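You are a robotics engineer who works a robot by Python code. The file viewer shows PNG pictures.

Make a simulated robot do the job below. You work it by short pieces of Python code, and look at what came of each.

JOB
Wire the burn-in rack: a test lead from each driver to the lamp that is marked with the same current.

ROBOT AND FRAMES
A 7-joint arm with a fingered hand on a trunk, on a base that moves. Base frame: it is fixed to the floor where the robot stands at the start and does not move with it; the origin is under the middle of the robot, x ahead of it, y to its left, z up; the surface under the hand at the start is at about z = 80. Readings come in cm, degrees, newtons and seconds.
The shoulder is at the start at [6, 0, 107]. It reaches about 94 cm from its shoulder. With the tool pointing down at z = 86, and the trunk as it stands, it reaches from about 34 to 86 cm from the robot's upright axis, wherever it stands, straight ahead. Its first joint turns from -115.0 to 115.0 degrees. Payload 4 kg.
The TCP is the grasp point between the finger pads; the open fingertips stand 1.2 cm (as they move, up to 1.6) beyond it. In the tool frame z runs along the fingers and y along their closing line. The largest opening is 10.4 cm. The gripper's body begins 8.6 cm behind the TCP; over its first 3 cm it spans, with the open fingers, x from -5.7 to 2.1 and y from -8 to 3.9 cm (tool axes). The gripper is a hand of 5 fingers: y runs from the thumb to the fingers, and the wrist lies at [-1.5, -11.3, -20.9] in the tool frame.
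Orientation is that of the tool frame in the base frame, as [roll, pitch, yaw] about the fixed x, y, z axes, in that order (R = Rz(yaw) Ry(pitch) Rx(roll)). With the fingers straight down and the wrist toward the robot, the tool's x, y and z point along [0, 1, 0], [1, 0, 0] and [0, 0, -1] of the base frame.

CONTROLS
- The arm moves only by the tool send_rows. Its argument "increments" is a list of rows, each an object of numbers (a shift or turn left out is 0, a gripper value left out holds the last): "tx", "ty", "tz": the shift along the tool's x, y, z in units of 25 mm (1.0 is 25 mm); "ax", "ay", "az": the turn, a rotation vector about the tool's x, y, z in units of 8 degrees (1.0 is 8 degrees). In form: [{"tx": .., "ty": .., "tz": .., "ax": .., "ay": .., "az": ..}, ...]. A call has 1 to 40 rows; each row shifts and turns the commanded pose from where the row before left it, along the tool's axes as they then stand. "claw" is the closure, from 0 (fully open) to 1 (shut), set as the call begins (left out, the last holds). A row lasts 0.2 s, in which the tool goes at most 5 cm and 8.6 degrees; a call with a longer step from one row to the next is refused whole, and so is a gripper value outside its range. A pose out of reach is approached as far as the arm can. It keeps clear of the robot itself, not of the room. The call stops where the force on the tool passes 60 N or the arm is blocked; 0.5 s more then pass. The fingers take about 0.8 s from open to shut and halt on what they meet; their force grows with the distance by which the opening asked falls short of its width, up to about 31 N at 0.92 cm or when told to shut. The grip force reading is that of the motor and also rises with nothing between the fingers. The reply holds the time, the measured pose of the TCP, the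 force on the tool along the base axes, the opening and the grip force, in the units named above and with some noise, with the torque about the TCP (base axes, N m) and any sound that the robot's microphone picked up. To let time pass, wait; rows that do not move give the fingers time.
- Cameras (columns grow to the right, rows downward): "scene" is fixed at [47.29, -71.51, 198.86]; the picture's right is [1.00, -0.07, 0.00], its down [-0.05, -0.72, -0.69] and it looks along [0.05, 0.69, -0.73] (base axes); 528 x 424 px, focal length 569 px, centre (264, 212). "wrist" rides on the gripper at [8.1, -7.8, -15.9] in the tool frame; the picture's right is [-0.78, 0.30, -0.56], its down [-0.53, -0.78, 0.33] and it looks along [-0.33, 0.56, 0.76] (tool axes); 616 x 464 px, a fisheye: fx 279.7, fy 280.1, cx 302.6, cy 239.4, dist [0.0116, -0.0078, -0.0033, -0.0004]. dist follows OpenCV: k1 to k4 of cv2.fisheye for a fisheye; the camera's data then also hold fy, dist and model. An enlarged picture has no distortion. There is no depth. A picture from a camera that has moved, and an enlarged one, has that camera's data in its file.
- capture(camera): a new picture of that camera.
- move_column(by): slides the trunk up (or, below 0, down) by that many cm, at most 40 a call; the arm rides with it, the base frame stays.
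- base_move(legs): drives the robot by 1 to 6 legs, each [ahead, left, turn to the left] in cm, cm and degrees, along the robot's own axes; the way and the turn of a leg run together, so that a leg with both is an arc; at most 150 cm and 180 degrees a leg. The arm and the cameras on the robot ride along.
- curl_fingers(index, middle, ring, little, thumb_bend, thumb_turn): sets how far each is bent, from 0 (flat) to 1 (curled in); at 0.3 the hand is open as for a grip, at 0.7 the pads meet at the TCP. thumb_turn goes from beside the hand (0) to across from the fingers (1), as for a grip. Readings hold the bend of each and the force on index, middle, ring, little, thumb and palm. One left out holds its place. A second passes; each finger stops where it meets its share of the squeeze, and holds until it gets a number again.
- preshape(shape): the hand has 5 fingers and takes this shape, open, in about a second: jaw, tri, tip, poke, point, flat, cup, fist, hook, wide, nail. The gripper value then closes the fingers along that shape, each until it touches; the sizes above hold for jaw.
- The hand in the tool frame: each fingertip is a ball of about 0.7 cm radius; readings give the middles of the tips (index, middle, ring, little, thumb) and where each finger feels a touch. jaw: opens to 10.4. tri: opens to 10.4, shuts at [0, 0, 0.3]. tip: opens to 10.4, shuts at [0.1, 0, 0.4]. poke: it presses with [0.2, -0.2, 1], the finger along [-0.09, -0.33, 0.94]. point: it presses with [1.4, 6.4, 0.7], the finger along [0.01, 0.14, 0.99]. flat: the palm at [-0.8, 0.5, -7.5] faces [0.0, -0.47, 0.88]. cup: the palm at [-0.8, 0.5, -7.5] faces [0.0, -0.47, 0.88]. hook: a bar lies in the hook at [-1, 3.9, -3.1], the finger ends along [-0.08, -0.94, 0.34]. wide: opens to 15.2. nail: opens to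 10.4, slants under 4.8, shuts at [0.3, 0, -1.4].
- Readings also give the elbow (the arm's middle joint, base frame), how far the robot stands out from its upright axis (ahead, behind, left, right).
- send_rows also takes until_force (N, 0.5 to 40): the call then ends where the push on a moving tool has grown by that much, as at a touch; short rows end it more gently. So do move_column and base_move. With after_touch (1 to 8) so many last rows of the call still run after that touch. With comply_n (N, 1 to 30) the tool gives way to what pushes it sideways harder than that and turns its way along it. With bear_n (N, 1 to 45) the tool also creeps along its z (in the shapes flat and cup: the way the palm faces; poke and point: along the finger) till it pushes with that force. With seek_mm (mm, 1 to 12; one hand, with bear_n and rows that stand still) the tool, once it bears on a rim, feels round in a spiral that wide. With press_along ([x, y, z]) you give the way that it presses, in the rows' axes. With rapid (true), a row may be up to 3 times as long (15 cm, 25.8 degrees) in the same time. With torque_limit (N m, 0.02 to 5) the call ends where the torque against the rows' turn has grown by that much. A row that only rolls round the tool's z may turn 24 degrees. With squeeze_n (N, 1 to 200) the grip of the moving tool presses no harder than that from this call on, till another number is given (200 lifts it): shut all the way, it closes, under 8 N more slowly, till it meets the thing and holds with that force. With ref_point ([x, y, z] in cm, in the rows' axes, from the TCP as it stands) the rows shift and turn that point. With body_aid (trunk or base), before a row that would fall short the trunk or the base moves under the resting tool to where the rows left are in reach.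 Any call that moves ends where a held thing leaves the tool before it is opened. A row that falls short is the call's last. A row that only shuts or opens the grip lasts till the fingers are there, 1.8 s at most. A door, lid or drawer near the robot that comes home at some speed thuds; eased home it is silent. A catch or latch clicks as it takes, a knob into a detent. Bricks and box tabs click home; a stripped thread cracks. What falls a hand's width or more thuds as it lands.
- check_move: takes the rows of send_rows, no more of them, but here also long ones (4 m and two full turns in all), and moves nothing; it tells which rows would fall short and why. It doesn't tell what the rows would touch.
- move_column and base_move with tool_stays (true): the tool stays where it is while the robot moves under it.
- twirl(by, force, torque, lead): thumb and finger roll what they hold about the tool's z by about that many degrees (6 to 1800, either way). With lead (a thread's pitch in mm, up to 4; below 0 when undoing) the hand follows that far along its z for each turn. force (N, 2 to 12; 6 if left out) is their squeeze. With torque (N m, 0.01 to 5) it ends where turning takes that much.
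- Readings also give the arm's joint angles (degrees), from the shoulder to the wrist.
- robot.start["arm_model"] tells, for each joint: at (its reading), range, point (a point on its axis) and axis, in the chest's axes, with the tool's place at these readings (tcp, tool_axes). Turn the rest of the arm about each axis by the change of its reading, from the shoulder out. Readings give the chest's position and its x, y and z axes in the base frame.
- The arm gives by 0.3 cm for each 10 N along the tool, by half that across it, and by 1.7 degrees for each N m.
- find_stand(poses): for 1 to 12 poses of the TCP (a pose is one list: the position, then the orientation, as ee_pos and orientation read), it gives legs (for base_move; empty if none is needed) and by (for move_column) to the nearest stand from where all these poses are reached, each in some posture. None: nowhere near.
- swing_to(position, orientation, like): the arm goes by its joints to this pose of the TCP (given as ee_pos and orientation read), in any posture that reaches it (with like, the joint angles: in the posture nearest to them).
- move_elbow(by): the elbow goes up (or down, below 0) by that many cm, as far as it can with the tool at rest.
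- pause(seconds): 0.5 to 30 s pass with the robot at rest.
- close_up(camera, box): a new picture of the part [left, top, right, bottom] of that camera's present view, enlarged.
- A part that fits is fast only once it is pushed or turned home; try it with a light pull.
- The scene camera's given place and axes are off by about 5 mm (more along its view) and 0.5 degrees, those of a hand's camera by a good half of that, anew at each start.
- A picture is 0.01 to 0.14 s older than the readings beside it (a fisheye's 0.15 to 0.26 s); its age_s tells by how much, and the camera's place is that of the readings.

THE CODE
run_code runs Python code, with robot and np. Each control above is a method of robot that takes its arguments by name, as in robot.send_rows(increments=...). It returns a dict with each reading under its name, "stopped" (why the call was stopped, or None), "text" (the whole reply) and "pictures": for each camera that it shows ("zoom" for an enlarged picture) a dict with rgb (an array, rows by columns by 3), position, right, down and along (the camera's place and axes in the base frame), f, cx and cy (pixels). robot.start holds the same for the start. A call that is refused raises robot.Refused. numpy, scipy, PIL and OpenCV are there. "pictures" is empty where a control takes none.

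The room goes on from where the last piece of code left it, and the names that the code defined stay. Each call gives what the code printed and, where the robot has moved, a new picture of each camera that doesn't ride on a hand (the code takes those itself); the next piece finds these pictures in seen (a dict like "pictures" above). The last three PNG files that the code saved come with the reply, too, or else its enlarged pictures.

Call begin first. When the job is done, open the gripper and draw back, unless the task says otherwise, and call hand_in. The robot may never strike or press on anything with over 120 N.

Request:
begin()

```text
The code runs in /workdir/runs/start0.
t: 0.0
ee_pos: [43.41, 20.56, 120.85]
orientation: [180.0, 0.1, 90.0]
ft_force: [-0.2, 0.8, -0.2]
wrist_torque: [0.0, 0.0, -0.02]
finger_gap: 10.36
grasp_force: 0.0
shape: jaw
bend: [0.3, 0.3, 0.3, 0.3, 0.3, 0.97]
finger forces: [0.0, 0.0, 0.0, 0.0, 0.1, 0.0]
fingertips: [[0.57, 5.82, 0.3], [-1.15, 5.86, 0.42], [-2.77, 5.9, 0.01], [-4.33, 5.65, -1.93], [0.06, -5.94, 0.24]]
joint angles: [-19.7, -4.8, 14.9, 94.7, -21.9, 60.3, 40.8]
elbow: [3.22, -1.1, 142.07]
trunk travel left (down, up): [-65.0, 34.0]
robot x, y, heading: [-0.17, -0.12, -0.1]
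stands out: [51.0, 27.6, 27.6, 27.6]
chest position: [0.0, 0.09, 106.98]
chest axes: [[1.0, 0.0, -0.0006], [0.0, 1.0, -0.001], [0.0006, 0.001, 1.0]]
at 0 s; pictures: scene
```

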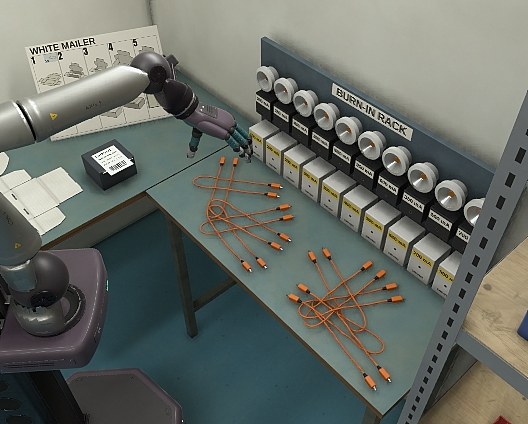

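```python
import numpy as np, cv2, json
from PIL import Image
print({k:v for k,v in robot.start.items() if k not in('pictures','text')})
r=robot.capture(camera='wrist')
p=r['pictures']['wrist']
print({k:v for k,v in p.items() if k!='rgb'})
Image.fromarray(p['rgb']).save('w.png')
r=robot.close_up(camera='scene',box=[240,30,380,230]); Image.fromarray(r['pictures']['zoom']['rgb']).save('z1.png')
print({k:v for k,v in r['pictures']['zoom'].items() if k!='rgb'}, r['pictures']['zoom']['rgb'].shape)
r=robot.close_up(camera='scene',box=[350,120,500,310]); Image.fromarray(r['pictures']['zoom']['rgb']).save('z2.png')
```

```text
{'stopped': None, 't': 0.0, 'ee_pos': [43.41, 20.56, 120.85], 'orientation': [180.0, 0.1, 90.0], 'ft_force': [-0.2, 0.8, -0.2], 'wrist_torque': [0.0, 0.0, -0.02], 'finger_gap': 10.36, 'grasp_force': 0.0, 'shape': 'jaw', 'bend': [0.3, 0.3, 0.3, 0.3, 0.3, 0.97], 'finger forces': [0.0, 0.0, 0.0, 0.0, 0.1, 0.0], 'fingertips': [[0.57, 5.82, 0.3], [-1.15, 5.86, 0.42], [-2.77, 5.9, 0.01], [-4.33, 5.65, -1.93], [0.06, -5.94, 0.24]], 'joint angles': [-19.7, -4.8, 14.9, 94.7, -21.9, 60.3, 40.8], 'elbow': [3.22, -1.1, 142.07], 'trunk travel left (down, up)': [-65.0, 34.0], 'robot x, y, heading': [-0.17, -0.12, -0.1], 'stands out': [51.0, 27.6, 27.6, 27.6], 'chest position': [0.0, 0.09, 106.98], 'chest axes': [[1.0, 0.0, -0.0006], [0.0, 1.0, -0.001], [0.0006, 0.001, 1.0]], 'arm_model': {'at': [-19.73, -4.83, 14.95, 94.71, -21.92, 60.27, 40.84], 'range': [[-112.0, 112.0], [-18.0, 155.0], [-147.0, 147.0], [2.0, 152.0], [-164.0, 164.0], [-115.0, 115.0], [-172.0, 172.0]], 'point': [[5.95, -0.1, -9.99], [5.94, -0.11, 0.01], [5.1, -0.42, 10.48], [3.15, -1.14, 34.89], [12.36, 5.22, 34.89], [31.95, 18.74, 34.9], [36.16, 18.75, 29.31]], 'axis': [[0.0006, 0.001, -1.0], [-0.3375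, 0.9413, 0.0008], [-0.0798, -0.0294, 0.9964], [-0.568, 0.8228, -0.0212], [0.8229, 0.5681, 0.0003], [-0.5224, 0.7568, -0.3929], [0.6021, 0.001, -0.7984]], 'slides': [False, False, False, False, False, False, False], 'tcp': [43.3, 20.27, 13.98], 'tool_axes': [[-0.0003, 1.0, 0.0011], [1.0, 0.0003, 0.0003], [0.0003, 0.0011, -1.0]]}}
{'position': array([ 35.61,  28.59, 136.69]), 'right': array([ 0.2969, -0.7748,  0.5581]), 'down': array([-0.7771, -0.5358, -0.3303]), 'along': array([ 0.5549, -0.3357, -0.7611]), 'f': 279.7, 'cx': 302.6, 'cy': 239.4, 'fy': 280.1, 'dist': array([ 0.0116, -0.0078, -0.0033, -0.0004]), 'model': 'fisheye', 'age_s': 0.181}
{'position': array([ 47.29, -71.51, 198.86]), 'right': array([ 0.9976, -0.0698,  0.    ]), 'down': array([-0.0507, -0.7249, -0.687 ]), 'along': array([ 0.048 ,  0.6853, -0.7267]), 'f': 1205.5, 'cx': 166.5, 'cy': 385.8, 'age_s': 0.096} (424, 528, 3)
at 0 s; pictures: w.png, z1.png, z2.png
```

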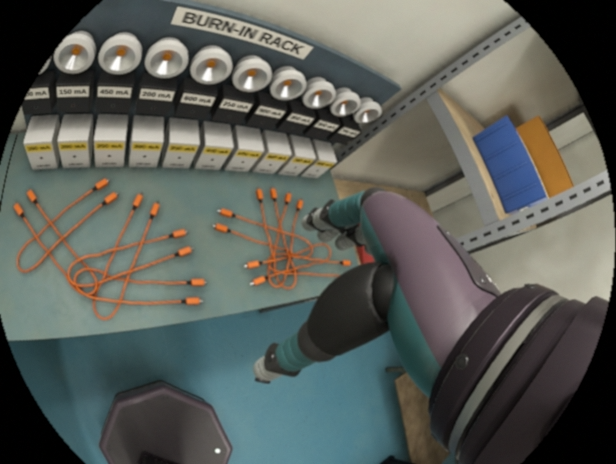

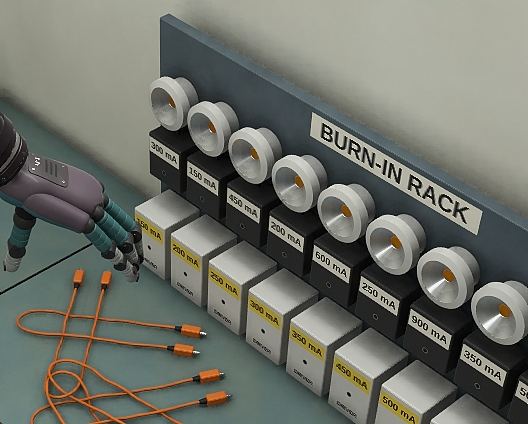

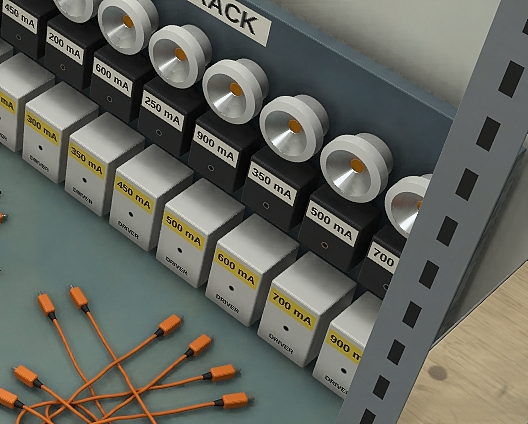

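```python
def cu(cam,box,name=None,scale=2):
    r=robot.close_up(camera=cam,box=box); p=r['pictures']['zoom']
    if name:
        im=Image.fromarray(p['rgb']); im=im.resize((im.width*scale,im.height*scale),Image.LANCZOS); im.save(name)
    return p
a=cu('scene',[180,145,320,280],'z1.png')
b=cu('scene',[275,240,425,400],'z2.png')
c=cu('scene',[255,195,305,255],'z3.png')
```

```text
at 0 s; pictures: z1.png, z2.png, z3.png
```

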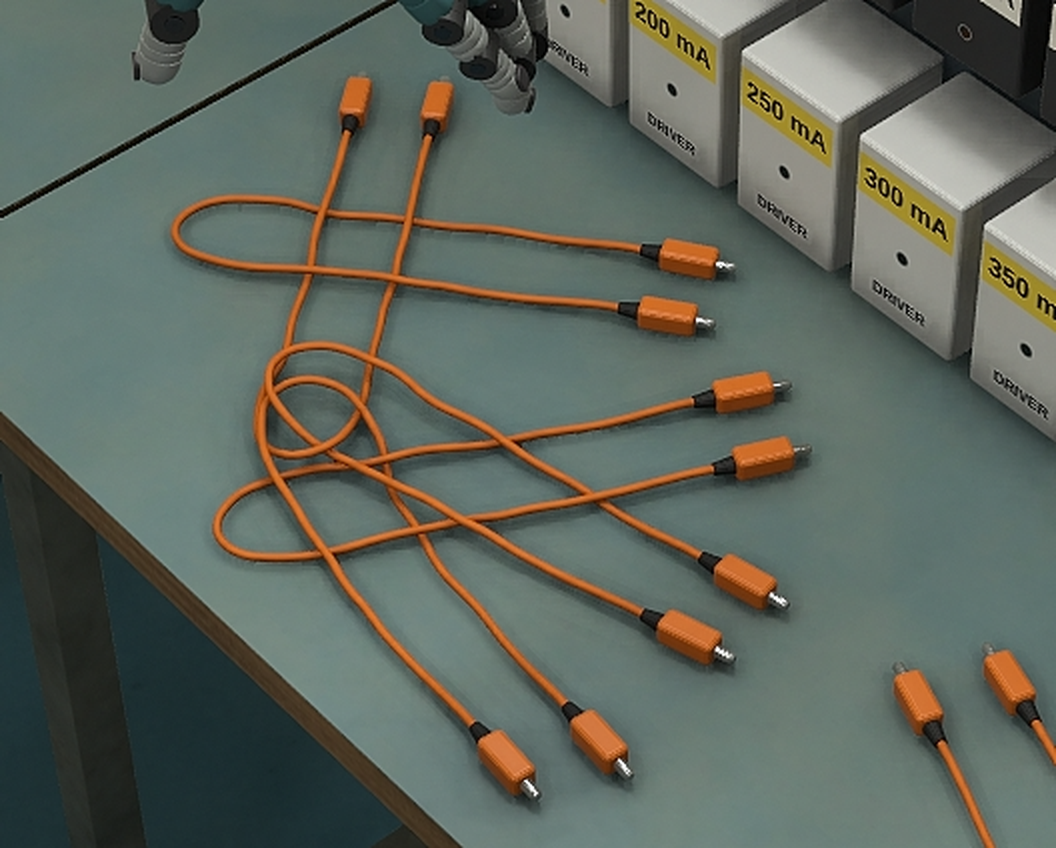

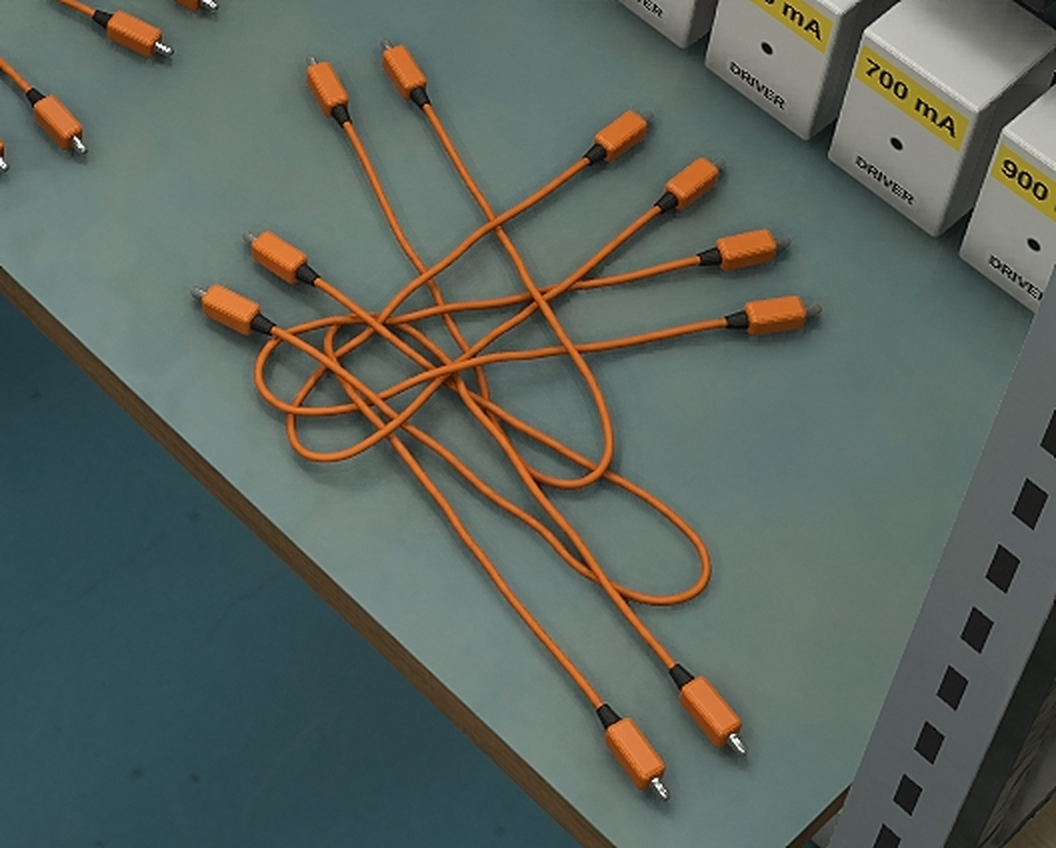

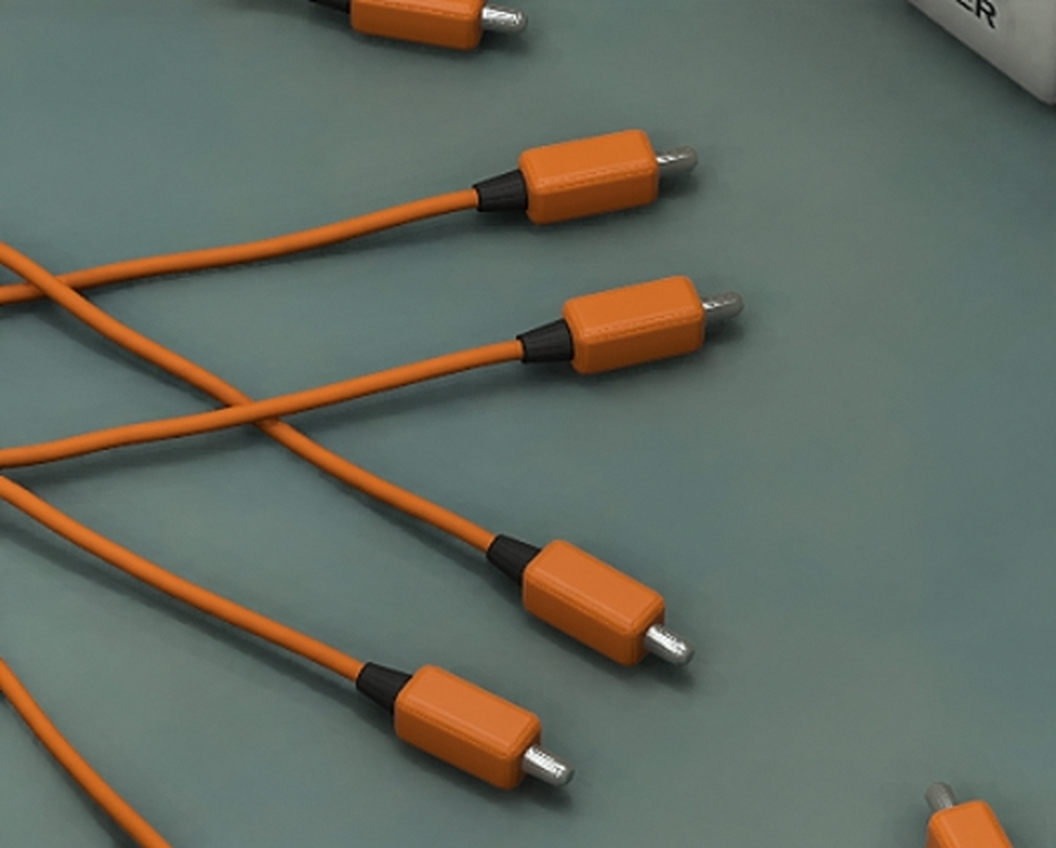

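```python
from scipy.spatial.transform import Rotation as Rot
np.set_printoptions(precision=2,suppress=True,linewidth=160)
def ray(p,u,v):
    if p.get('model')=='fisheye':
        K=np.array([[p['f'],0,p['cx']],[0,p['fy'],p['cy']],[0,0,1]])
        x=(u-p['cx'])/p['f']; y=(v-p['cy'])/p['fy']; td=np.hypot(x,y); th=td; k=p['dist']
        for i in range(20): th=td/(1+k[0]*th**2+k[1]*th**4+k[2]*th**6+k[3]*th**8)
        s=np.sin(th)/max(td,1e-9); d=x*s*p['right']+y*s*p['down']+np.cos(th)*p['along']
    else:
        d=(u-p['cx'])/p['f']*p['right']+(v-p['cy'])/p.get('fy',p['f'])*p['down']+p['along']
    return np.array(p['position'],float), d/np.linalg.norm(d)
def proj(p,X):
    d=np.array(X,float)-p['position']; x=d@p['right']; y=d@p['down']; z=d@p['along']
    if p.get('model')=='fisheye':
        r=np.hypot(x,y); th=np.arctan2(r,z); k=p['dist']; td=th*(1+k[0]*th**2+k[1]*th**4+k[2]*th**6+k[3]*th**8)
        return np.array([p['cx']+p['f']*td*x/r,p['cy']+p['fy']*td*y/r])
    return np.array([p['cx']+p['f']*x/z,p['cy']+p.get('fy',p['f'])*y/z])
def onz(p,u,v,z):
    o,d=ray(p,u,v); return o+d*(z-o[2])/d[2]
def tri(rays):
    A=np.zeros((3,3));b=np.zeros(3)
    for o,d in rays:
        M=np.eye(3)-np.outer(d,d);A+=M;b+=M@o
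    X=np.linalg.solve(A,b)
    return X,[float(np.linalg.norm(np.cross(X-o,d))) for o,d in rays]
w1=cu('wrist',[10,60,190,195],'z1.png')
w2=cu('wrist',[180,70,380,200],'z2.png')
print({k:v for k,v in w1.items() if k!='rgb'},w1['rgb'].shape)
S=robot.capture(camera='scene')['pictures']['scene']
for n,uv in dict(tablecornerNL=(146,191),tableNR=(381,417),plugA=(222,160),plugR=(370,381)).items(): print(n,onz(S,*uv,80))
```

```text
{'position': array([ 35.61,  28.59, 136.69]), 'right': array([ 0.3 , -0.77,  0.56]), 'down': array([-0.78, -0.54, -0.33]), 'along': array([ 0.55, -0.34, -0.76]), 'f': 311.7, 'cx': 668.5, 'cy': 668.5, 'age_s': 0.181} (616, 616, 3)
tablecornerNL [20.66 51.63 80.  ]
tableNR [ 75.96 -21.55  80.  ]
plugA [43.52 63.98 80.  ]
plugR [ 75.24 -13.18  80.  ]
at 0 s; pictures: z1.png, z2.png
```

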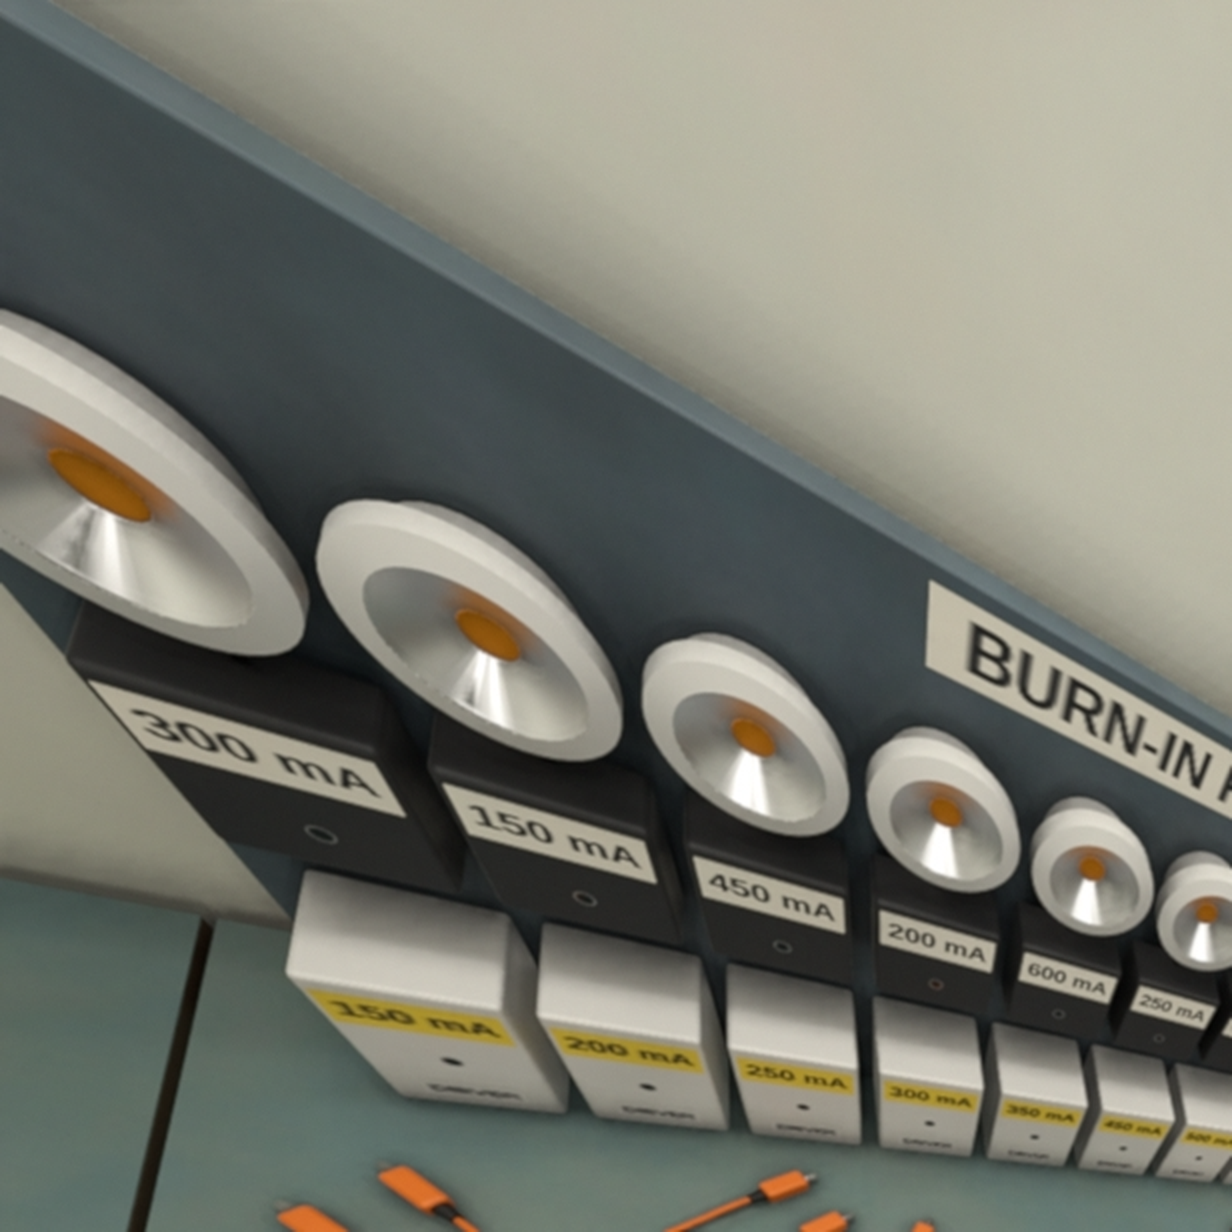

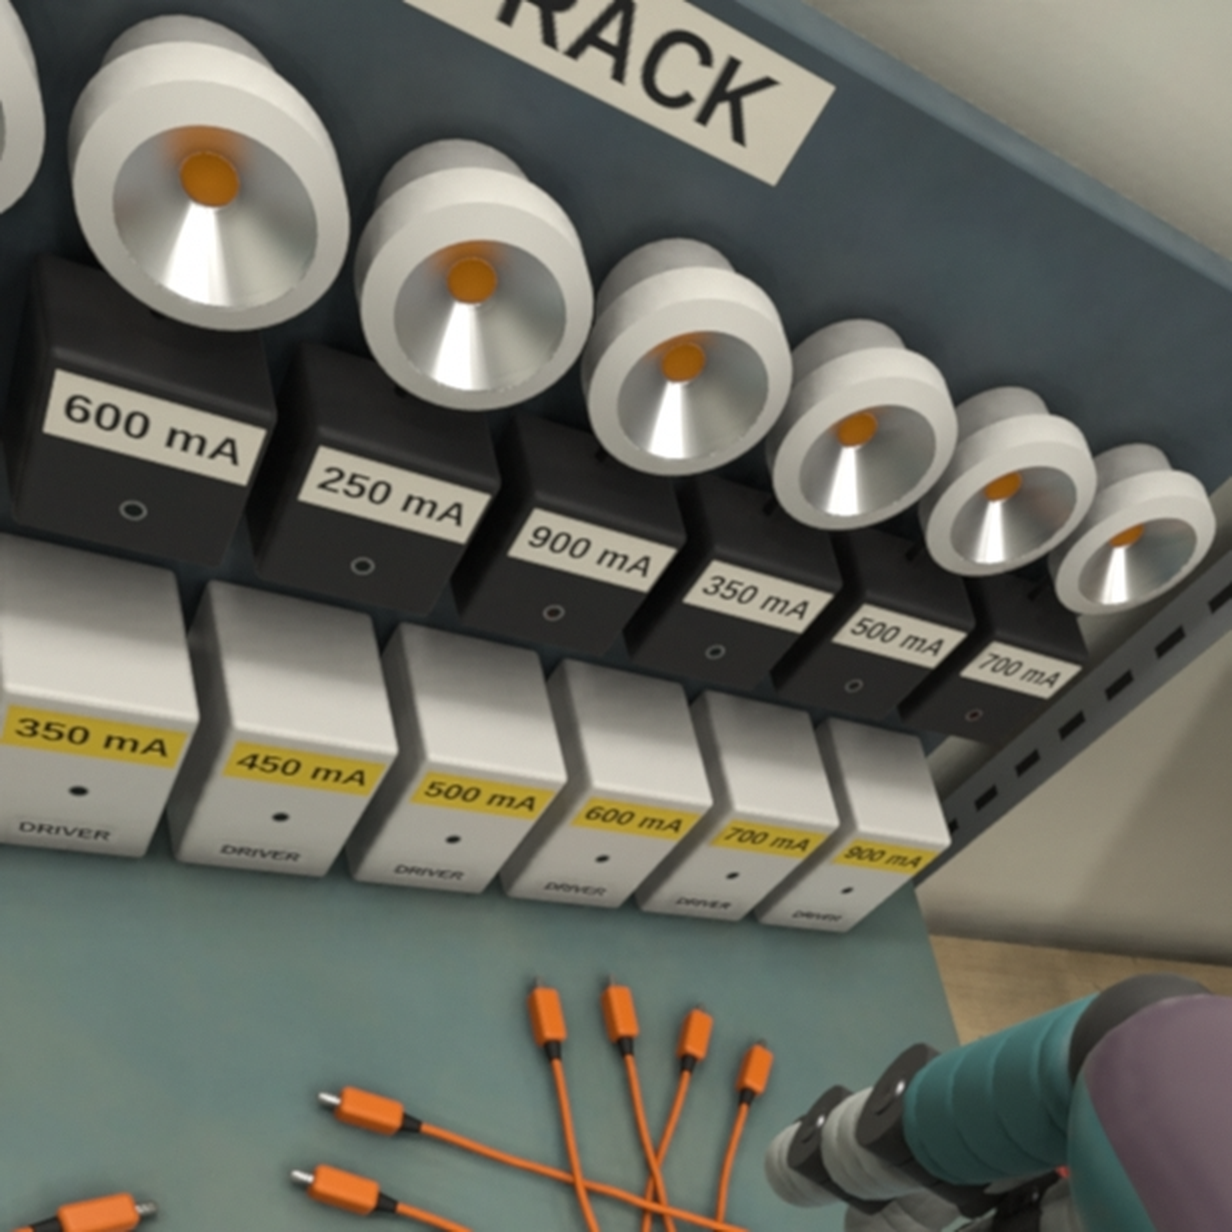

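```python
s1=cu('scene',[240,30,380,230]); s2=cu('scene',[350,120,500,310])
W=lambda p,u,v: ray(p,u/2-0.25,v/2-0.25)
Dw=[(w1,451,1061),(w1,647,1086),(w1,803,1107),(w1,929,1123),(w2,78,791),(w2,280,817),(w2,453,839),(w2,602,858),(w2,732,875),(w2,847,890)]
Lw=[(w1,321,834),(w1,584,898),(w1,782,946),(w1,936,984),(w2,133,510),(w2,362,565),(w2,553,612),(w2,714,651),(w2,853,685),(w2,973,714)]
Ds={1:(s1,186,268),2:(s1,224,295),3:(s1,263,324),4:(s1,305,354),5:(s2,133,219),6:(s2,181,253),7:(s2,232,289),8:(s2,286,328)}
Ls={3:(s1,283,276),5:(s2,162,135),6:(s2,212,168),7:(s2,265,203),8:(s2,321,240)}
for i,(p,u,v) in Ds.items(): print('D',i,*tri([ray(p,u,v),W(*Dw[i])]))
for i,(p,u,v) in Ls.items(): print('L',i,*tri([ray(p,u,v),W(*Lw[i])]))
a=cu('scene',[280,110,360,230],'z1.png'); b=cu('scene',[380,180,470,290],'z2.png')
```

```text
D 1 [59.15 60.62 83.11] [0.3498523413302726, 0.3498523413302854]
D 2 [63.96 53.92 83.54] [0.39869296197396503, 0.3986929619739615]
D 3 [68.72 47.4  83.82] [0.33932330942947286, 0.33932330942947087]
D 4 [73.53 40.88 84.1 ] [0.38801395718708515, 0.38801395718707]
D 5 [79.16 34.41 82.45] [0.18026385257583324, 0.18026385257585992]
D 6 [83.81 27.88 83.01] [0.1440356302616128, 0.1440356302616304]
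D 7 [88.5  21.48 83.43] [0.09605368010206815, 0.09605368010207559]
D 8 [93.24 15.12 83.69] [0.07416872013460575, 0.07416872013460406]
L 3 [72.06 49.44 92.6 ] [1.407795630601799, 1.407795630601815]
L 5 [81.56 36.33 94.93] [0.1671659254923355, 0.1671659254923487]
L 6 [86.03 29.81 95.48] [0.10309567556108837, 0.10309567556108024]
L 7 [90.55 23.45 95.9 ] [0.05722013395403021, 0.0572201339540259]
L 8 [95.03 17.15 96.3 ] [0.005903515703319588, 0.005903515703299169]
at 0 s; pictures: z1.png, z2.png
```

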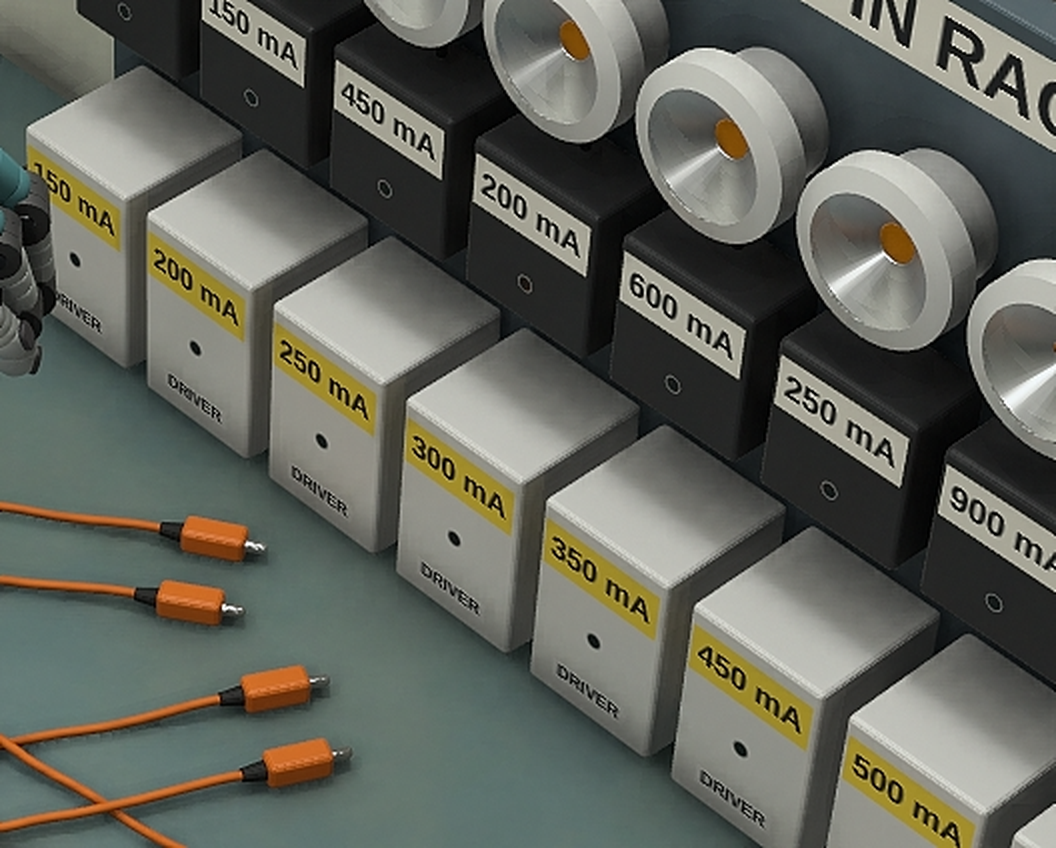

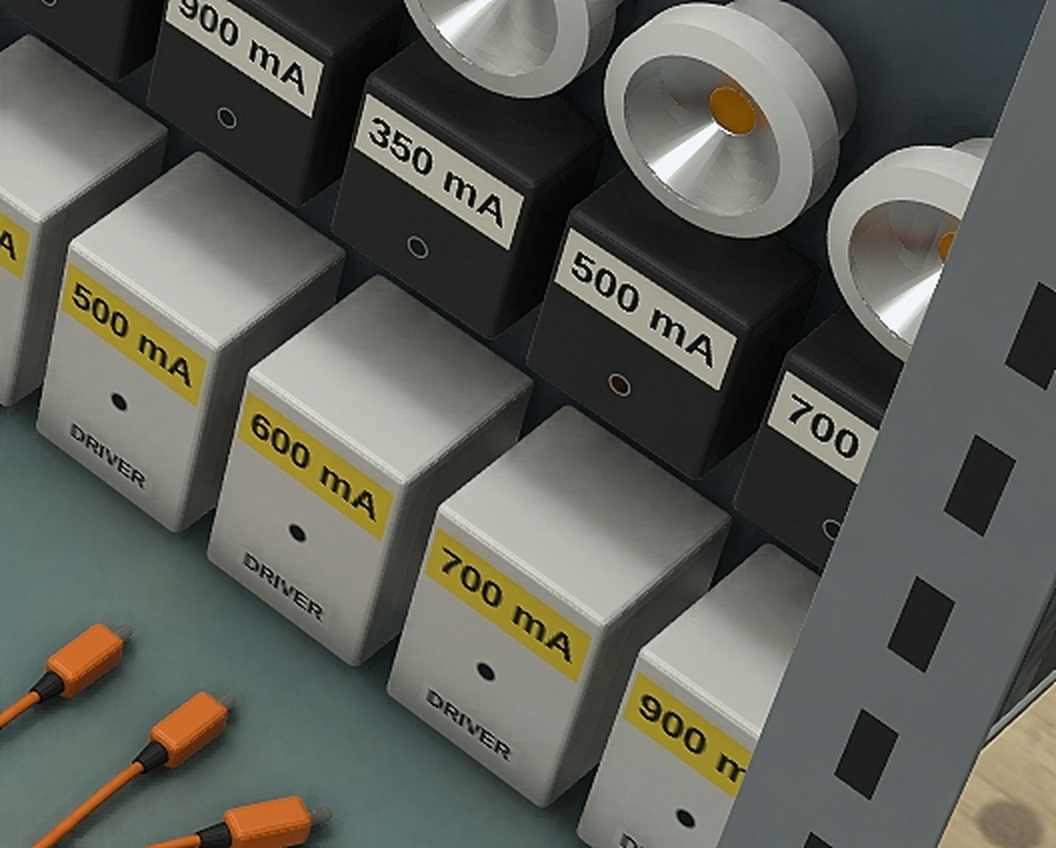

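```python
import time
def show(r,keys=('ee_pos','orientation','ft_force','finger_gap','grasp_force','bend','fingertips','stopped')):
    print({k:r.get(k) for k in keys})
for sh in ['tri','nail','tip']:
    r=robot.preshape(shape=sh); print(sh); show(r)
    for c in (0.6,0.85):
        r=robot.send_rows(increments=[{}]*2,claw=c); show(r,('finger_gap','bend','fingertips'))
    if sh!='tip': robot.send_rows(increments=[{}],claw=0)
print(r['text']); print(r.keys())
a=cu('scene',[150,70,270,180],'z1.png')
p=robot.capture(camera='wrist')['pictures']['wrist']; Image.fromarray(p['rgb']).save('w.png')
```

```text
tri
{'ee_pos': [43.4, 20.55, 120.86], 'orientation': [-179.9, 0.1, 90.0], 'ft_force': [-0.3, 1.0, 0.4], 'finger_gap': 10.23, 'grasp_force': 0.2, 'bend': [0.31, 0.3, 0.92, 0.92, 0.3, 0.97], 'fingertips': [[0.77, 5.85, 0.22], [-0.81, 5.88, 0.5], [-2.54, -0.8, -5.12], [-3.72, -0.86, -5.42], [0.06, -5.94, 0.24]], 'stopped': None}
{'finger_gap': 4.21, 'bend': [0.54, 0.54, 0.95, 0.96, 0.54, 1.0], 'fingertips': [[0.85, 2.84, 0.37], [-0.83, 2.73, 0.39], [-2.5, -0.69, -5.49], [-3.74, -0.79, -6.19], [-0.03, -2.8, 0.32]]}
{'finger_gap': 1.5, 'bend': [0.64, 0.64, 0.95, 0.96, 0.64, 1.0], 'fingertips': [[0.76, 1.44, 0.38], [-0.92, 1.47, 0.34], [-2.47, -0.68, -5.65], [-3.74, -0.79, -6.19], [0.03, -1.57, 0.33]]}
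nail
{'ee_pos': [43.3, 20.27, 120.76], 'orientation': [-179.9, 0.1, 90.0], 'ft_force': [-0.5, -0.5, 0.5], 'finger_gap': 9.89, 'grasp_force': 0.2, 'bend': [0.3, 0.9, 0.95, 0.96, 0.34, 0.97], 'fingertips': [[0.1, 5.94, 0.2], [-0.85, -0.35, -4.16], [-2.47, -0.68, -5.65], [-3.74, -0.79, -6.19], [-0.04, -6.03, 0.13]], 'stopped': None}
{'finger_gap': 4.19, 'bend': [0.64, 0.93, 0.95, 0.96, 0.42, 1.0], 'fingertips': [[0.09, 2.81, -1.35], [-0.83, -0.36, -4.68], [-2.54, -0.68, -5.47], [-3.74, -0.79, -6.19], [0.15, -2.81, -1.47]]}
{'finger_gap': 1.56, 'bend': [0.73, 0.93, 0.95, 0.96, 0.5, 1.0], 'fingertips': [[0.27, 1.57, -1.32], [-0.83, -0.36, -4.68], [-2.54, -0.68, -5.47], [-3.74, -0.79, -6.19], [0.29, -1.49, -1.57]]}
tip
{'ee_pos': [43.3, 20.27, 120.76], 'orientation': [-179.9, 0.1, 90.0], 'ft_force': [0.3, -0.5, 0.2], 'finger_gap': 10.03, 'grasp_force': 0.1, 'bend': [0.3, 0.93, 0.95, 0.96, 0.13, 0.97], 'fingertips': [[0.02, 5.76, 0.16], [-0.83, -0.36, -4.68], [-2.54, -0.68, -5.47], [-3.74, -0.79, -6.19], [0.01, -6.01, 0.12]], 'stopped': None}
{'finger_gap': 3.91, 'bend': [0.54, 0.93, 0.95, 0.96, 0.55, 1.0], 'fingertips': [[0.04, 2.73, 0.48], [-0.83, -0.36, -4.68], [-2.54, -0.68, -5.47], [-3.56, -0.79, -6.23], [0.01, -2.94, 0.3]]}
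{'finger_gap': 1.48, 'bend': [0.63, 0.93, 0.95, 0.96, 0.64, 1.0], 'fingertips': [[0.16, 1.53, 0.45], [-0.83, -0.36, -4.68], [-2.54, -0.68, -5.47], [-3.74, -0.85, -6.21], [-0.02, -1.49, 0.23]]}
t: 20.8
ee_pos: [43.3, 20.27, 120.76]
orientation: [-179.9, 0.1, 90.0]
ft_force: [-0.4, 0.0, -0.3]
mean force: [0.0, 0.18, 0.13]
wrist_torque: [0.01, -0.02, 0.0]
finger_gap: 1.48
grasp_force: 0.0
shape: tip
bend: [0.63, 0.93, 0.95, 0.96, 0.64, 1.0]
finger forces: [0.0, 0.0, 0.1, 0.0, 0.1, 0.0]
fingertips: [[0.16, 1.53, 0.45], [-0.83, -0.36, -4.68], [-2.54, -0.68, -5.47], [-3.74, -0.85, -6.21], [-0.02, -1.49, 0.23]]
joint angles: [-19.7, -5.0, 14.8, 94.8, -21.8, 60.4, 40.6]
elbow: [3.13, -1.0, 142.01]
joints allow a turn about the tool's z of: [80.0, -140.0]
trunk travel left (down, up): [-65.0, 34.0]
robot x, y, heading: [-0.17, -0.12, -0.1]
stands out: [47.6, 27.6, 27.6, 27.6]
chest position: [0.0, 0.09, 106.98]
chest axes: [[1.0, 0.0, -0.0006], [0.0, 1.0, -0.001], [0.0006, 0.001, 1.0]]
dict_keys(['stopped', 'text', 't', 'ee_pos', 'orientation', 'ft_force', 'mean force', 'wrist_torque', 'finger_gap', 'grasp_force', 'shape', 'bend', 'finger forces', 'fingertips', 'joint angles', 'elbow', "joints allow a turn about the tool's z of", 'trunk travel left (down, up)', 'robot x, y, heading', 'stands out', 'chest position', 'chest axes', 'pictures'])
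at 21 s; pictures: scene, z1.png, w.png
```

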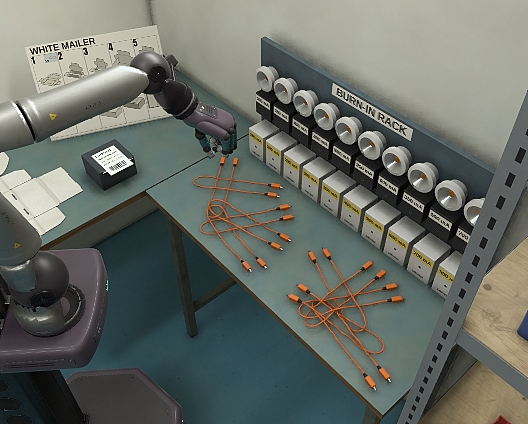

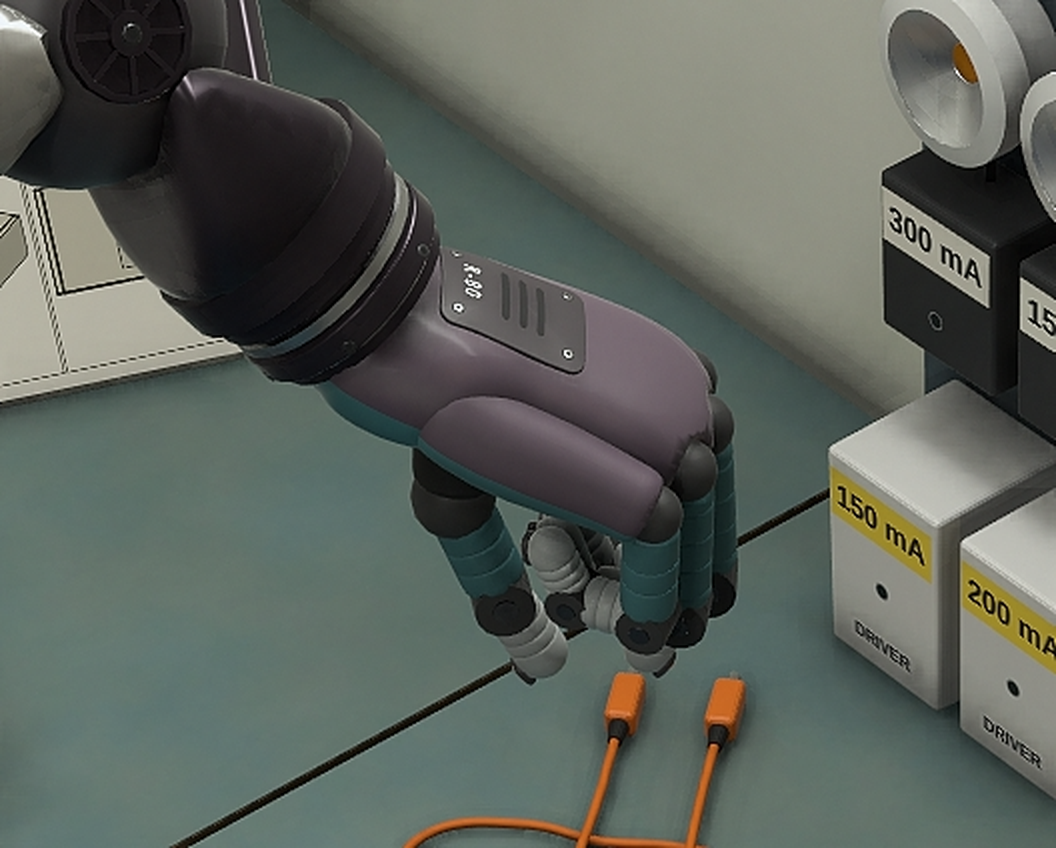

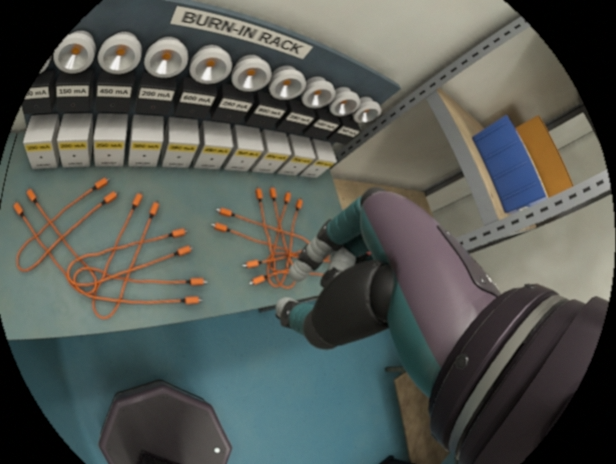

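```python
from scipy import ndimage as ndi
from scipy.optimize import least_squares
def subblob(img,u,v,rad,kind):
    g=img.astype(float).mean(2); u0,v0=int(round(u)),int(round(v))
    x0,y0=max(0,u0-rad),max(0,v0-rad)
    P=g[y0:v0+rad+1,x0:u0+rad+1]
    if P.size==0: return None
    Ps=ndi.gaussian_filter(P,0.8); med=np.median(Ps)
    if kind=='D':
        j=np.unravel_index(np.argmin(Ps),Ps.shape); m=Ps<(med+Ps.min())/2
        lab,n=ndi.label(m); m=lab==lab[j]; m=ndi.binary_fill_holes(m)
        yy,xx=np.nonzero(m); return np.array([x0+xx.mean(),y0+yy.mean()]),m.sum()
    else:
        m=Ps>med+0.35*(Ps.max()-med); yy,xx=np.nonzero(m)
        if len(xx)<6: return None
        (cx,cy),ax,an=cv2.fitEllipse(np.c_[xx,yy].astype(np.float32))
        return np.array([x0+cx,y0+cy]),ax
obsS={}
Dpix={0:(75,259),1:(195,348),2:(321,440),3:(454,538),4:(593,640),5:(740,748)}
Lpix={1:(251,97),2:(385,187),3:(525,283),4:(672,384),5:(829,490),6:(993,602)}
a=cu('scene',[280,110,360,230]); b=cu('scene',[380,180,470,290])
for p,Dp,Lp in ((a,Dpix,Lpix),(b,{6:(119,401),7:(297,532),8:(485,671),9:(685,818)},{7:(417,247),8:(619,384)})):
    for kind,dd in (('D',Dp),('L',Lp)):
        for i,(u,v) in dd.items():
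            c,s=subblob(p['rgb'],u/2,v/2,9,kind); obsS[(kind,i)]=ray(p,*c)
            Wc=(Dw if kind=='D' else Lw)[i]
            c2,s2_=subblob(Wc[0]['rgb'],Wc[1]/2,Wc[2]/2,10,kind)
            X,e=tri([obsS[(kind,i)],ray(Wc[0],*c2)]); print(kind,i,c-np.array([u,v])/2,X,round(e[0],2))
```

```text
D 0 [-0.5  0. ] [54.4  67.99 81.41] 0.05
D 1 [-0.41 -0.52] [59.28 60.98 82.02] 0.02
D 2 [-0.17  0.  ] [64.16 54.19 82.42] 0.0
D 3 [-0.32  0.11] [68.45 47.32 82.1 ] 0.82
D 4 [-0.15  0.16] [73.84 40.89 83.05] 0.02
D 5 [-0.5  0. ] [78.66 34.38 83.28] 0.04
L 1 [-0.38 -0.1 ] [61.74 62.95 94.25] 0.14
L 2 [-0.6   0.36] [66.59 56.1  94.63] 0.13
L 3 [-0.4  -0.09] [71.43 48.95 95.63] 0.38
L 4 [-0.06 -0.39] [76.22 42.75 95.24] 0.11
L 5 [-0.56 -0.34] [81.04 36.23 95.45] 0.12
L 6 [-0.02 -0.02] [85.87 29.78 95.58] 0.12
D 6 [-0.43 -0.01] [83.52 27.92 83.44] 0.06
D 7 [-0.2   0.09] [88.37 21.51 83.57] 0.07
D 8 [0. 0.] [93.22 15.11 83.69] 0.09
D 9 [-0.29 -0.21] [98.04  8.73 83.79] 0.08
L 7 [-0.27 -0.34] [90.7  23.36 95.72] 0.13
L 8 [-0.17 -0.15] [95.53 16.95 95.84] 0.13
at 21 s; pictures: 029_zoom.png, 030_zoom.png
```

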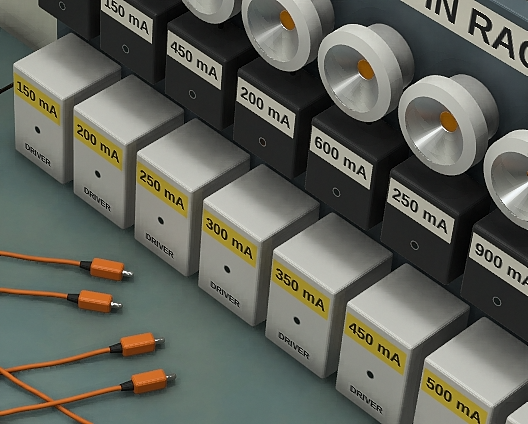

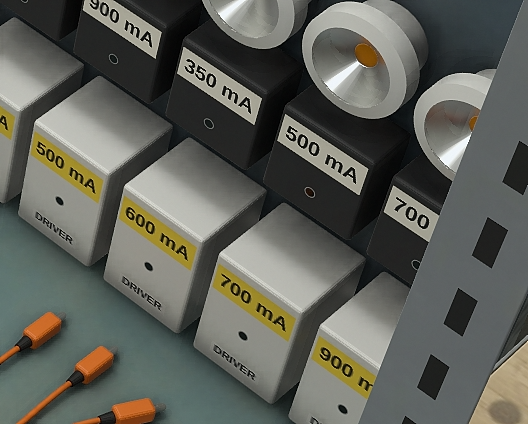

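```python
PSI=np.radians(37.0)
def setframe(psi):
    global PSI,Nn,Ll,UP,RB
    PSI=psi; Nn=np.array([np.cos(psi),np.sin(psi),0]); Ll=np.array([-np.sin(psi),np.cos(psi),0]); UP=np.array([0,0,1.]); RB=np.c_[Nn,Ll,UP]
setframe(PSI)
toB=lambda q: RB@np.array(q,float)
toR=lambda X: RB.T@np.array(X,float)
last=r
def upd(r):
    global last
    last=r
    if r.get('stopped'): print('STOPPED:',r['stopped'])
    for ln in r['text'].split('\n'):
        if any(w in ln.lower() for w in ('sound','click','thud','heard','short','slid','left the')): print('  >>',ln)
    return r
def pose(r=None):
    r=r or last
    return np.array(r['ee_pos'],float), Rot.from_euler('xyz',r['orientation'],degrees=True).as_matrix()
def eul(R): return [float(x) for x in Rot.from_matrix(R).as_euler('xyz',degrees=True)]
def mkrows(p0,R0,p1,R1,step=3.0,astep=6.0,nmin=1):
    rv=Rot.from_matrix(R0.T@R1).as_rotvec(); n=int(max(nmin,np.ceil(np.linalg.norm(p1-p0)/step),np.ceil(np.degrees(np.linalg.norm(rv))/astep)))
    rows=[];R=R0.copy();dR=Rot.from_rotvec(rv/n).as_matrix()
    for i in range(n):
        t=R.T@(p1-p0)/n/2.5; a_=np.degrees(rv/n)/8
        rows.append(dict(tx=float(t[0]),ty=float(t[1]),tz=float(t[2]),ax=float(a_[0]),ay=float(a_[1]),az=float(a_[2]))); R=R@dR
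    return rows
def goto(p1,R1=None,step=3.0,astep=6.0,hold=0,**kw):
    p0,R0=pose(); R1=R0 if R1 is None else R1
    rows=mkrows(p0,R0,np.array(p1,float),R1,step,astep)+[{}]*hold
    for k in range(0,len(rows),40):
        r=upd(robot.send_rows(increments=rows[k:k+40],**kw))
        if r.get('stopped'): break
    return r
def st(r=None):
    r=r or last; p,R=pose(r)
    print('nlz',toR(p),'F',toR(r.get('mean force',r['ft_force'])),'gap',r['finger_gap'],'q',r['joint angles'],'base',r['robot x, y, heading'],'chestz',r['chest position'][2])
def blank(): Image.new('RGB',(8,8)).save('b.png')
# kinematics
AM=robot.start['arm_model']; Q0=np.array(AM['at']); QP=np.array(AM['point']); QA=np.array(AM['axis']); QA/=np.linalg.norm(QA,axis=1)[:,None]; QR=np.array(AM['range'])
def fk(q,chest=None):
    R=np.eye(3);t=np.zeros(3);pts=[];axs=[]
    for i in range(7):
        pts.append(R@QP[i]+t);axs.append(R@QA[i])
        Ri=Rot.from_rotvec(QA[i]*np.radians(q[i]-Q0[i])).as_matrix()
        t=t+R@(QP[i]-Ri@QP[i]);R=R@Ri
    p=R@np.array(AM['tcp'])+t; Rt=R@np.array(AM['tool_axes']).T; pts=np.array(pts);axs=np.array(axs)
    if chest is not None:
        c,C=chest; p=c+C@p;Rt=C@Rt;pts=c+pts@C.T;axs=axs@C.T
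    return p,Rt,pts,axs
def chest(r=None):
    r=r or last; return np.array(r['chest position']),np.array(r['chest axes']).T
print(fk(last['joint angles'],chest())[:2])
tgt=toB([10,-7,0]); print(tgt)
r=upd(robot.base_move(legs=[[float(tgt[0]),float(tgt[1]),0],[0,0,37]])); st(); print(r['chest position'],r['chest axes'],fk(last['joint angles'],chest())[0],r['ee_pos'])
blank()
```

```text
(array([ 43.24,  20.21, 120.93]), array([[ 0.,  1., -0.],
       [ 1., -0., -0.],
       [-0., -0., -1.]]))
[12.2   0.43  0.  ]
nlz [ 53.08  14.16 121.  ] F [-0.68 -0.74 -0.2 ] gap 1.53 q [-19.7, -5.0, 14.9, 94.7, -21.9, 60.4, 40.6] base [12.31, 0.39, 37.8] chestz 107.04
[12.12, 0.55, 107.04] [[0.7875, 0.6163, -0.0004], [-0.6163, 0.7875, -0.0012], [-0.0004, 0.0012, 1.0]] [ 33.75  43.1  121.08] [33.87, 43.25, 121.0]
at 24 s; pictures: scene, b.png
```

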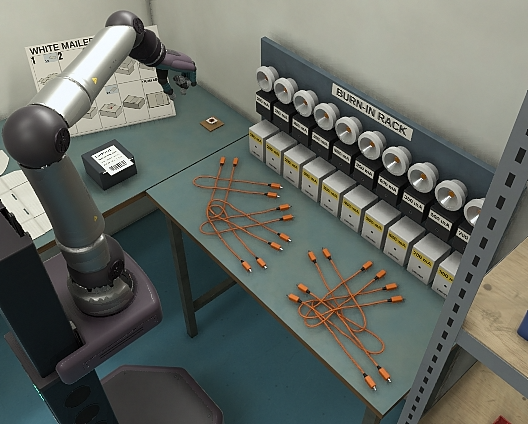

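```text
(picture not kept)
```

```python
def Rg(yaw,th,roll=0,pitch=0):
    a=np.radians(yaw); f=np.cos(a)*Nn+np.sin(a)*Ll; t=np.radians(th)
    x=np.cos(t)*f+np.sin(t)*UP; z=np.sin(t)*f-np.cos(t)*UP; y=np.cross(z,x)
    R=np.c_[x,y,z]
    R=Rot.from_rotvec(f*np.radians(roll)).as_matrix()@R
    return Rot.from_rotvec(y*np.radians(pitch)).as_matrix()@R
def ik(p,R,q0,ch,w=0.02,it=60):
    q=np.array(q0,float); lo=QR[:,0]+2; hi=QR[:,1]-2
    for k in range(it):
        pp,RR,pts,axs=fk(q,ch)
        e=np.r_[p-pp,20*Rot.from_matrix(R@RR.T).as_rotvec()]
        if np.linalg.norm(e)<0.02: break
        J=np.r_[np.cross(axs,pp-pts).T,20*axs.T]
        act=np.ones(7,bool)
        for _ in range(3):
            Ja=J*act; dq=np.degrees(Ja.T@np.linalg.solve(Ja@Ja.T+2*np.eye(6),e))
            bad=((q<=lo+1e-6)&(dq<0))|((q>=hi-1e-6)&(dq>0))
            if not bad.any(): break
            act&=~bad
        dq*=min(1,15/max(1e-9,np.abs(dq).max())); q=np.clip(q+dq,lo,hi)
    return q,float(np.linalg.norm(e)),pts
ch=chest()
for nm,q_,yaw in [('D0',(82,22,84.5),0),('D5',(82,-19,84.5),0),('D9',(82,-52,84.5),0),('L0',(85,22,96.5),0),('L9',(85,-52,96.5),0),('A1',(74,24,80),50),('A5',(54,-6,80),-85),('Bl',(57,-22,80),100),('Br',(53,-55,80),-100)]:
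    q,e,pts=ik(toB(q_),Rg(yaw,40),last['joint angles'],ch); print(nm,q.round(0),round(e,2),'elbow',toR(pts[3]).round(0),'wrist',toR(pts[5]).round(0))
p0,R0=pose()
rows=mkrows(p0,R0,toB([62,0,112]),Rg(0,40))
print(len(rows),robot.check_move(increments=rows)['text'])
blank()
```

```text
D0 [-35.  76.   6.  40. -62.  74. 166.] 0.01 elbow [ 43.  13. 115.] wrist [ 67.  33. 100.]
D5 [-20.  62. -33.  84. -60.  18. 170.] 0.01 elbow [ 45.   4. 124.] wrist [ 67.  -8. 100.]
D9 [ 24.  71. -23.  55.  -7.   6.  90.] 0.02 elbow [ 47. -20. 118.] wrist [ 67. -41. 100.]
L0 [-34.  72.   5.  29. -58.  81. 151.] 0.0 elbow [ 43.  12. 118.] wrist [ 70.  33. 112.]
L9 [ 24.  64. -23.  47.   2.  21.  79.] 0.0 elbow [ 45. -19. 122.] wrist [ 70. -41. 112.]
A1 [   1.   75.   51.   90. -134.   59.  170.] 0.0 elbow [ 50.  -7. 116.] wrist [56. 20. 95.]
A5 [-59.  93. -73.  84.  43.  95. 170.] 0.0 elbow [ 34.  23. 105.] wrist [64. 10. 95.]
Bl [ 17.  65. -38.  96.  92.  84. -99.] 0.0 elbow [ 46. -16. 122.] wrist [ 48. -38.  95.]
Br [  41.   76.   12.   51.  -57.   88. -170.] 0.02 elbow [ 42. -29. 116.] wrist [ 67. -43.  95.]
17 every row is in reach
fingertips at the last pose, as now bent (base frame): [[50.6, 36.3, 111.7], [46.2, 35.4, 115.0], [44.7, 34.6, 114.5], [43.5, 33.8, 114.3], [48.7, 38.6, 111.7]]
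at 24 s; pictures: scene, b.png
```

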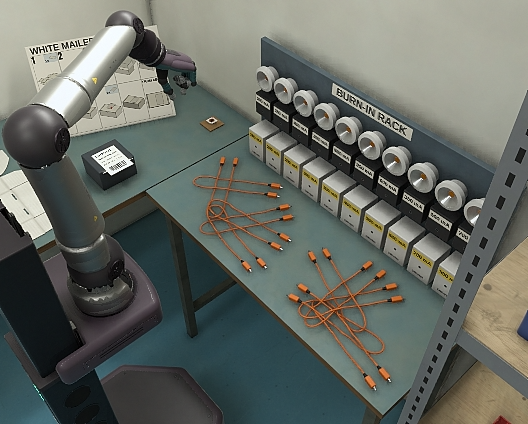

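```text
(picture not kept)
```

```python
r=upd(robot.move_column(by=18)); st()
ch=chest(); ch2=(ch[0]+toB([6,0,0]),ch[1])
for nm,q_,yaw in [('view',(62,0,112),0),('D0',(82,22,84.5),0),('D5',(82,-19,84.5),0),('D9',(82,-52,84.5),0),('L0',(85,22,96.5),0),('L9',(85,-52,96.5),0),('A1',(74,24,80),50),('A5',(54,-6,80),-85),('Bl',(57,-22,80),100),('Br',(53,-55,80),-100)]:
    q,e,pts=ik(toB(q_),Rg(yaw,40),[0,60,0,90,60,-40,20],ch2); print(nm,q.round(0),round(e,2),'elbow',toR(pts[3]).round(0),'wrist',toR(pts[5]).round(0))
blank()
```

```text
nlz [ 53.03  14.12 138.8 ] F [-0.64 -0.02 -0.5 ] gap 1.53 q [-19.7, -5.0, 14.8, 94.9, -21.8, 60.3, 40.6] base [12.31, 0.39, 37.8] chestz 124.87
view [-19.  23.  17. 127. 104. -62.  19.] 0.01 elbow [ 35.  -2. 157.] wrist [ 47.  11. 127.]
D0 [-34.  94.  19.  40. 100. -73.   4.] 0.01 elbow [ 51.  13. 123.] wrist [ 67.  33. 100.]
D5 [  4.  77.   2.  84.  62. -43.  32.] 0.0 elbow [ 56.  -9. 133.] wrist [ 67.  -8. 100.]
D9 [ 34.  87.  -8.  56.  33. -15.  38.] 0.02 elbow [ 51. -26. 127.] wrist [ 67. -41. 100.]
L0 [-32.  80.  17.  47. 105. -75.  -4.] 0.01 elbow [ 51.  12. 131.] wrist [ 70.  33. 112.]
L9 [ 26.  74. -19.  61.  53.  -4.  27.] 0.01 elbow [ 52. -21. 135.] wrist [ 70. -41. 112.]
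A1 [-27.  85.  14.  83.  42. -50.  30.] 0.01 elbow [ 53.   9. 128.] wrist [56. 20. 95.]
A5 [ -6.  86.  19.  79. 138. -75.  60.] 0.0 elbow [ 57.  -2. 127.] wrist [64. 10. 95.]
Bl [  45.   83.   -7.   87. -101.  -61.   65.] 0.01 elbow [ 47. -31. 129.] wrist [ 48. -38.  95.]
Br [ 41.  95.   2.  46. 127. -74.  17.] 0.01 elbow [ 49. -29. 122.] wrist [ 67. -43.  95.]
at 26 s; pictures: scene, b.png
```

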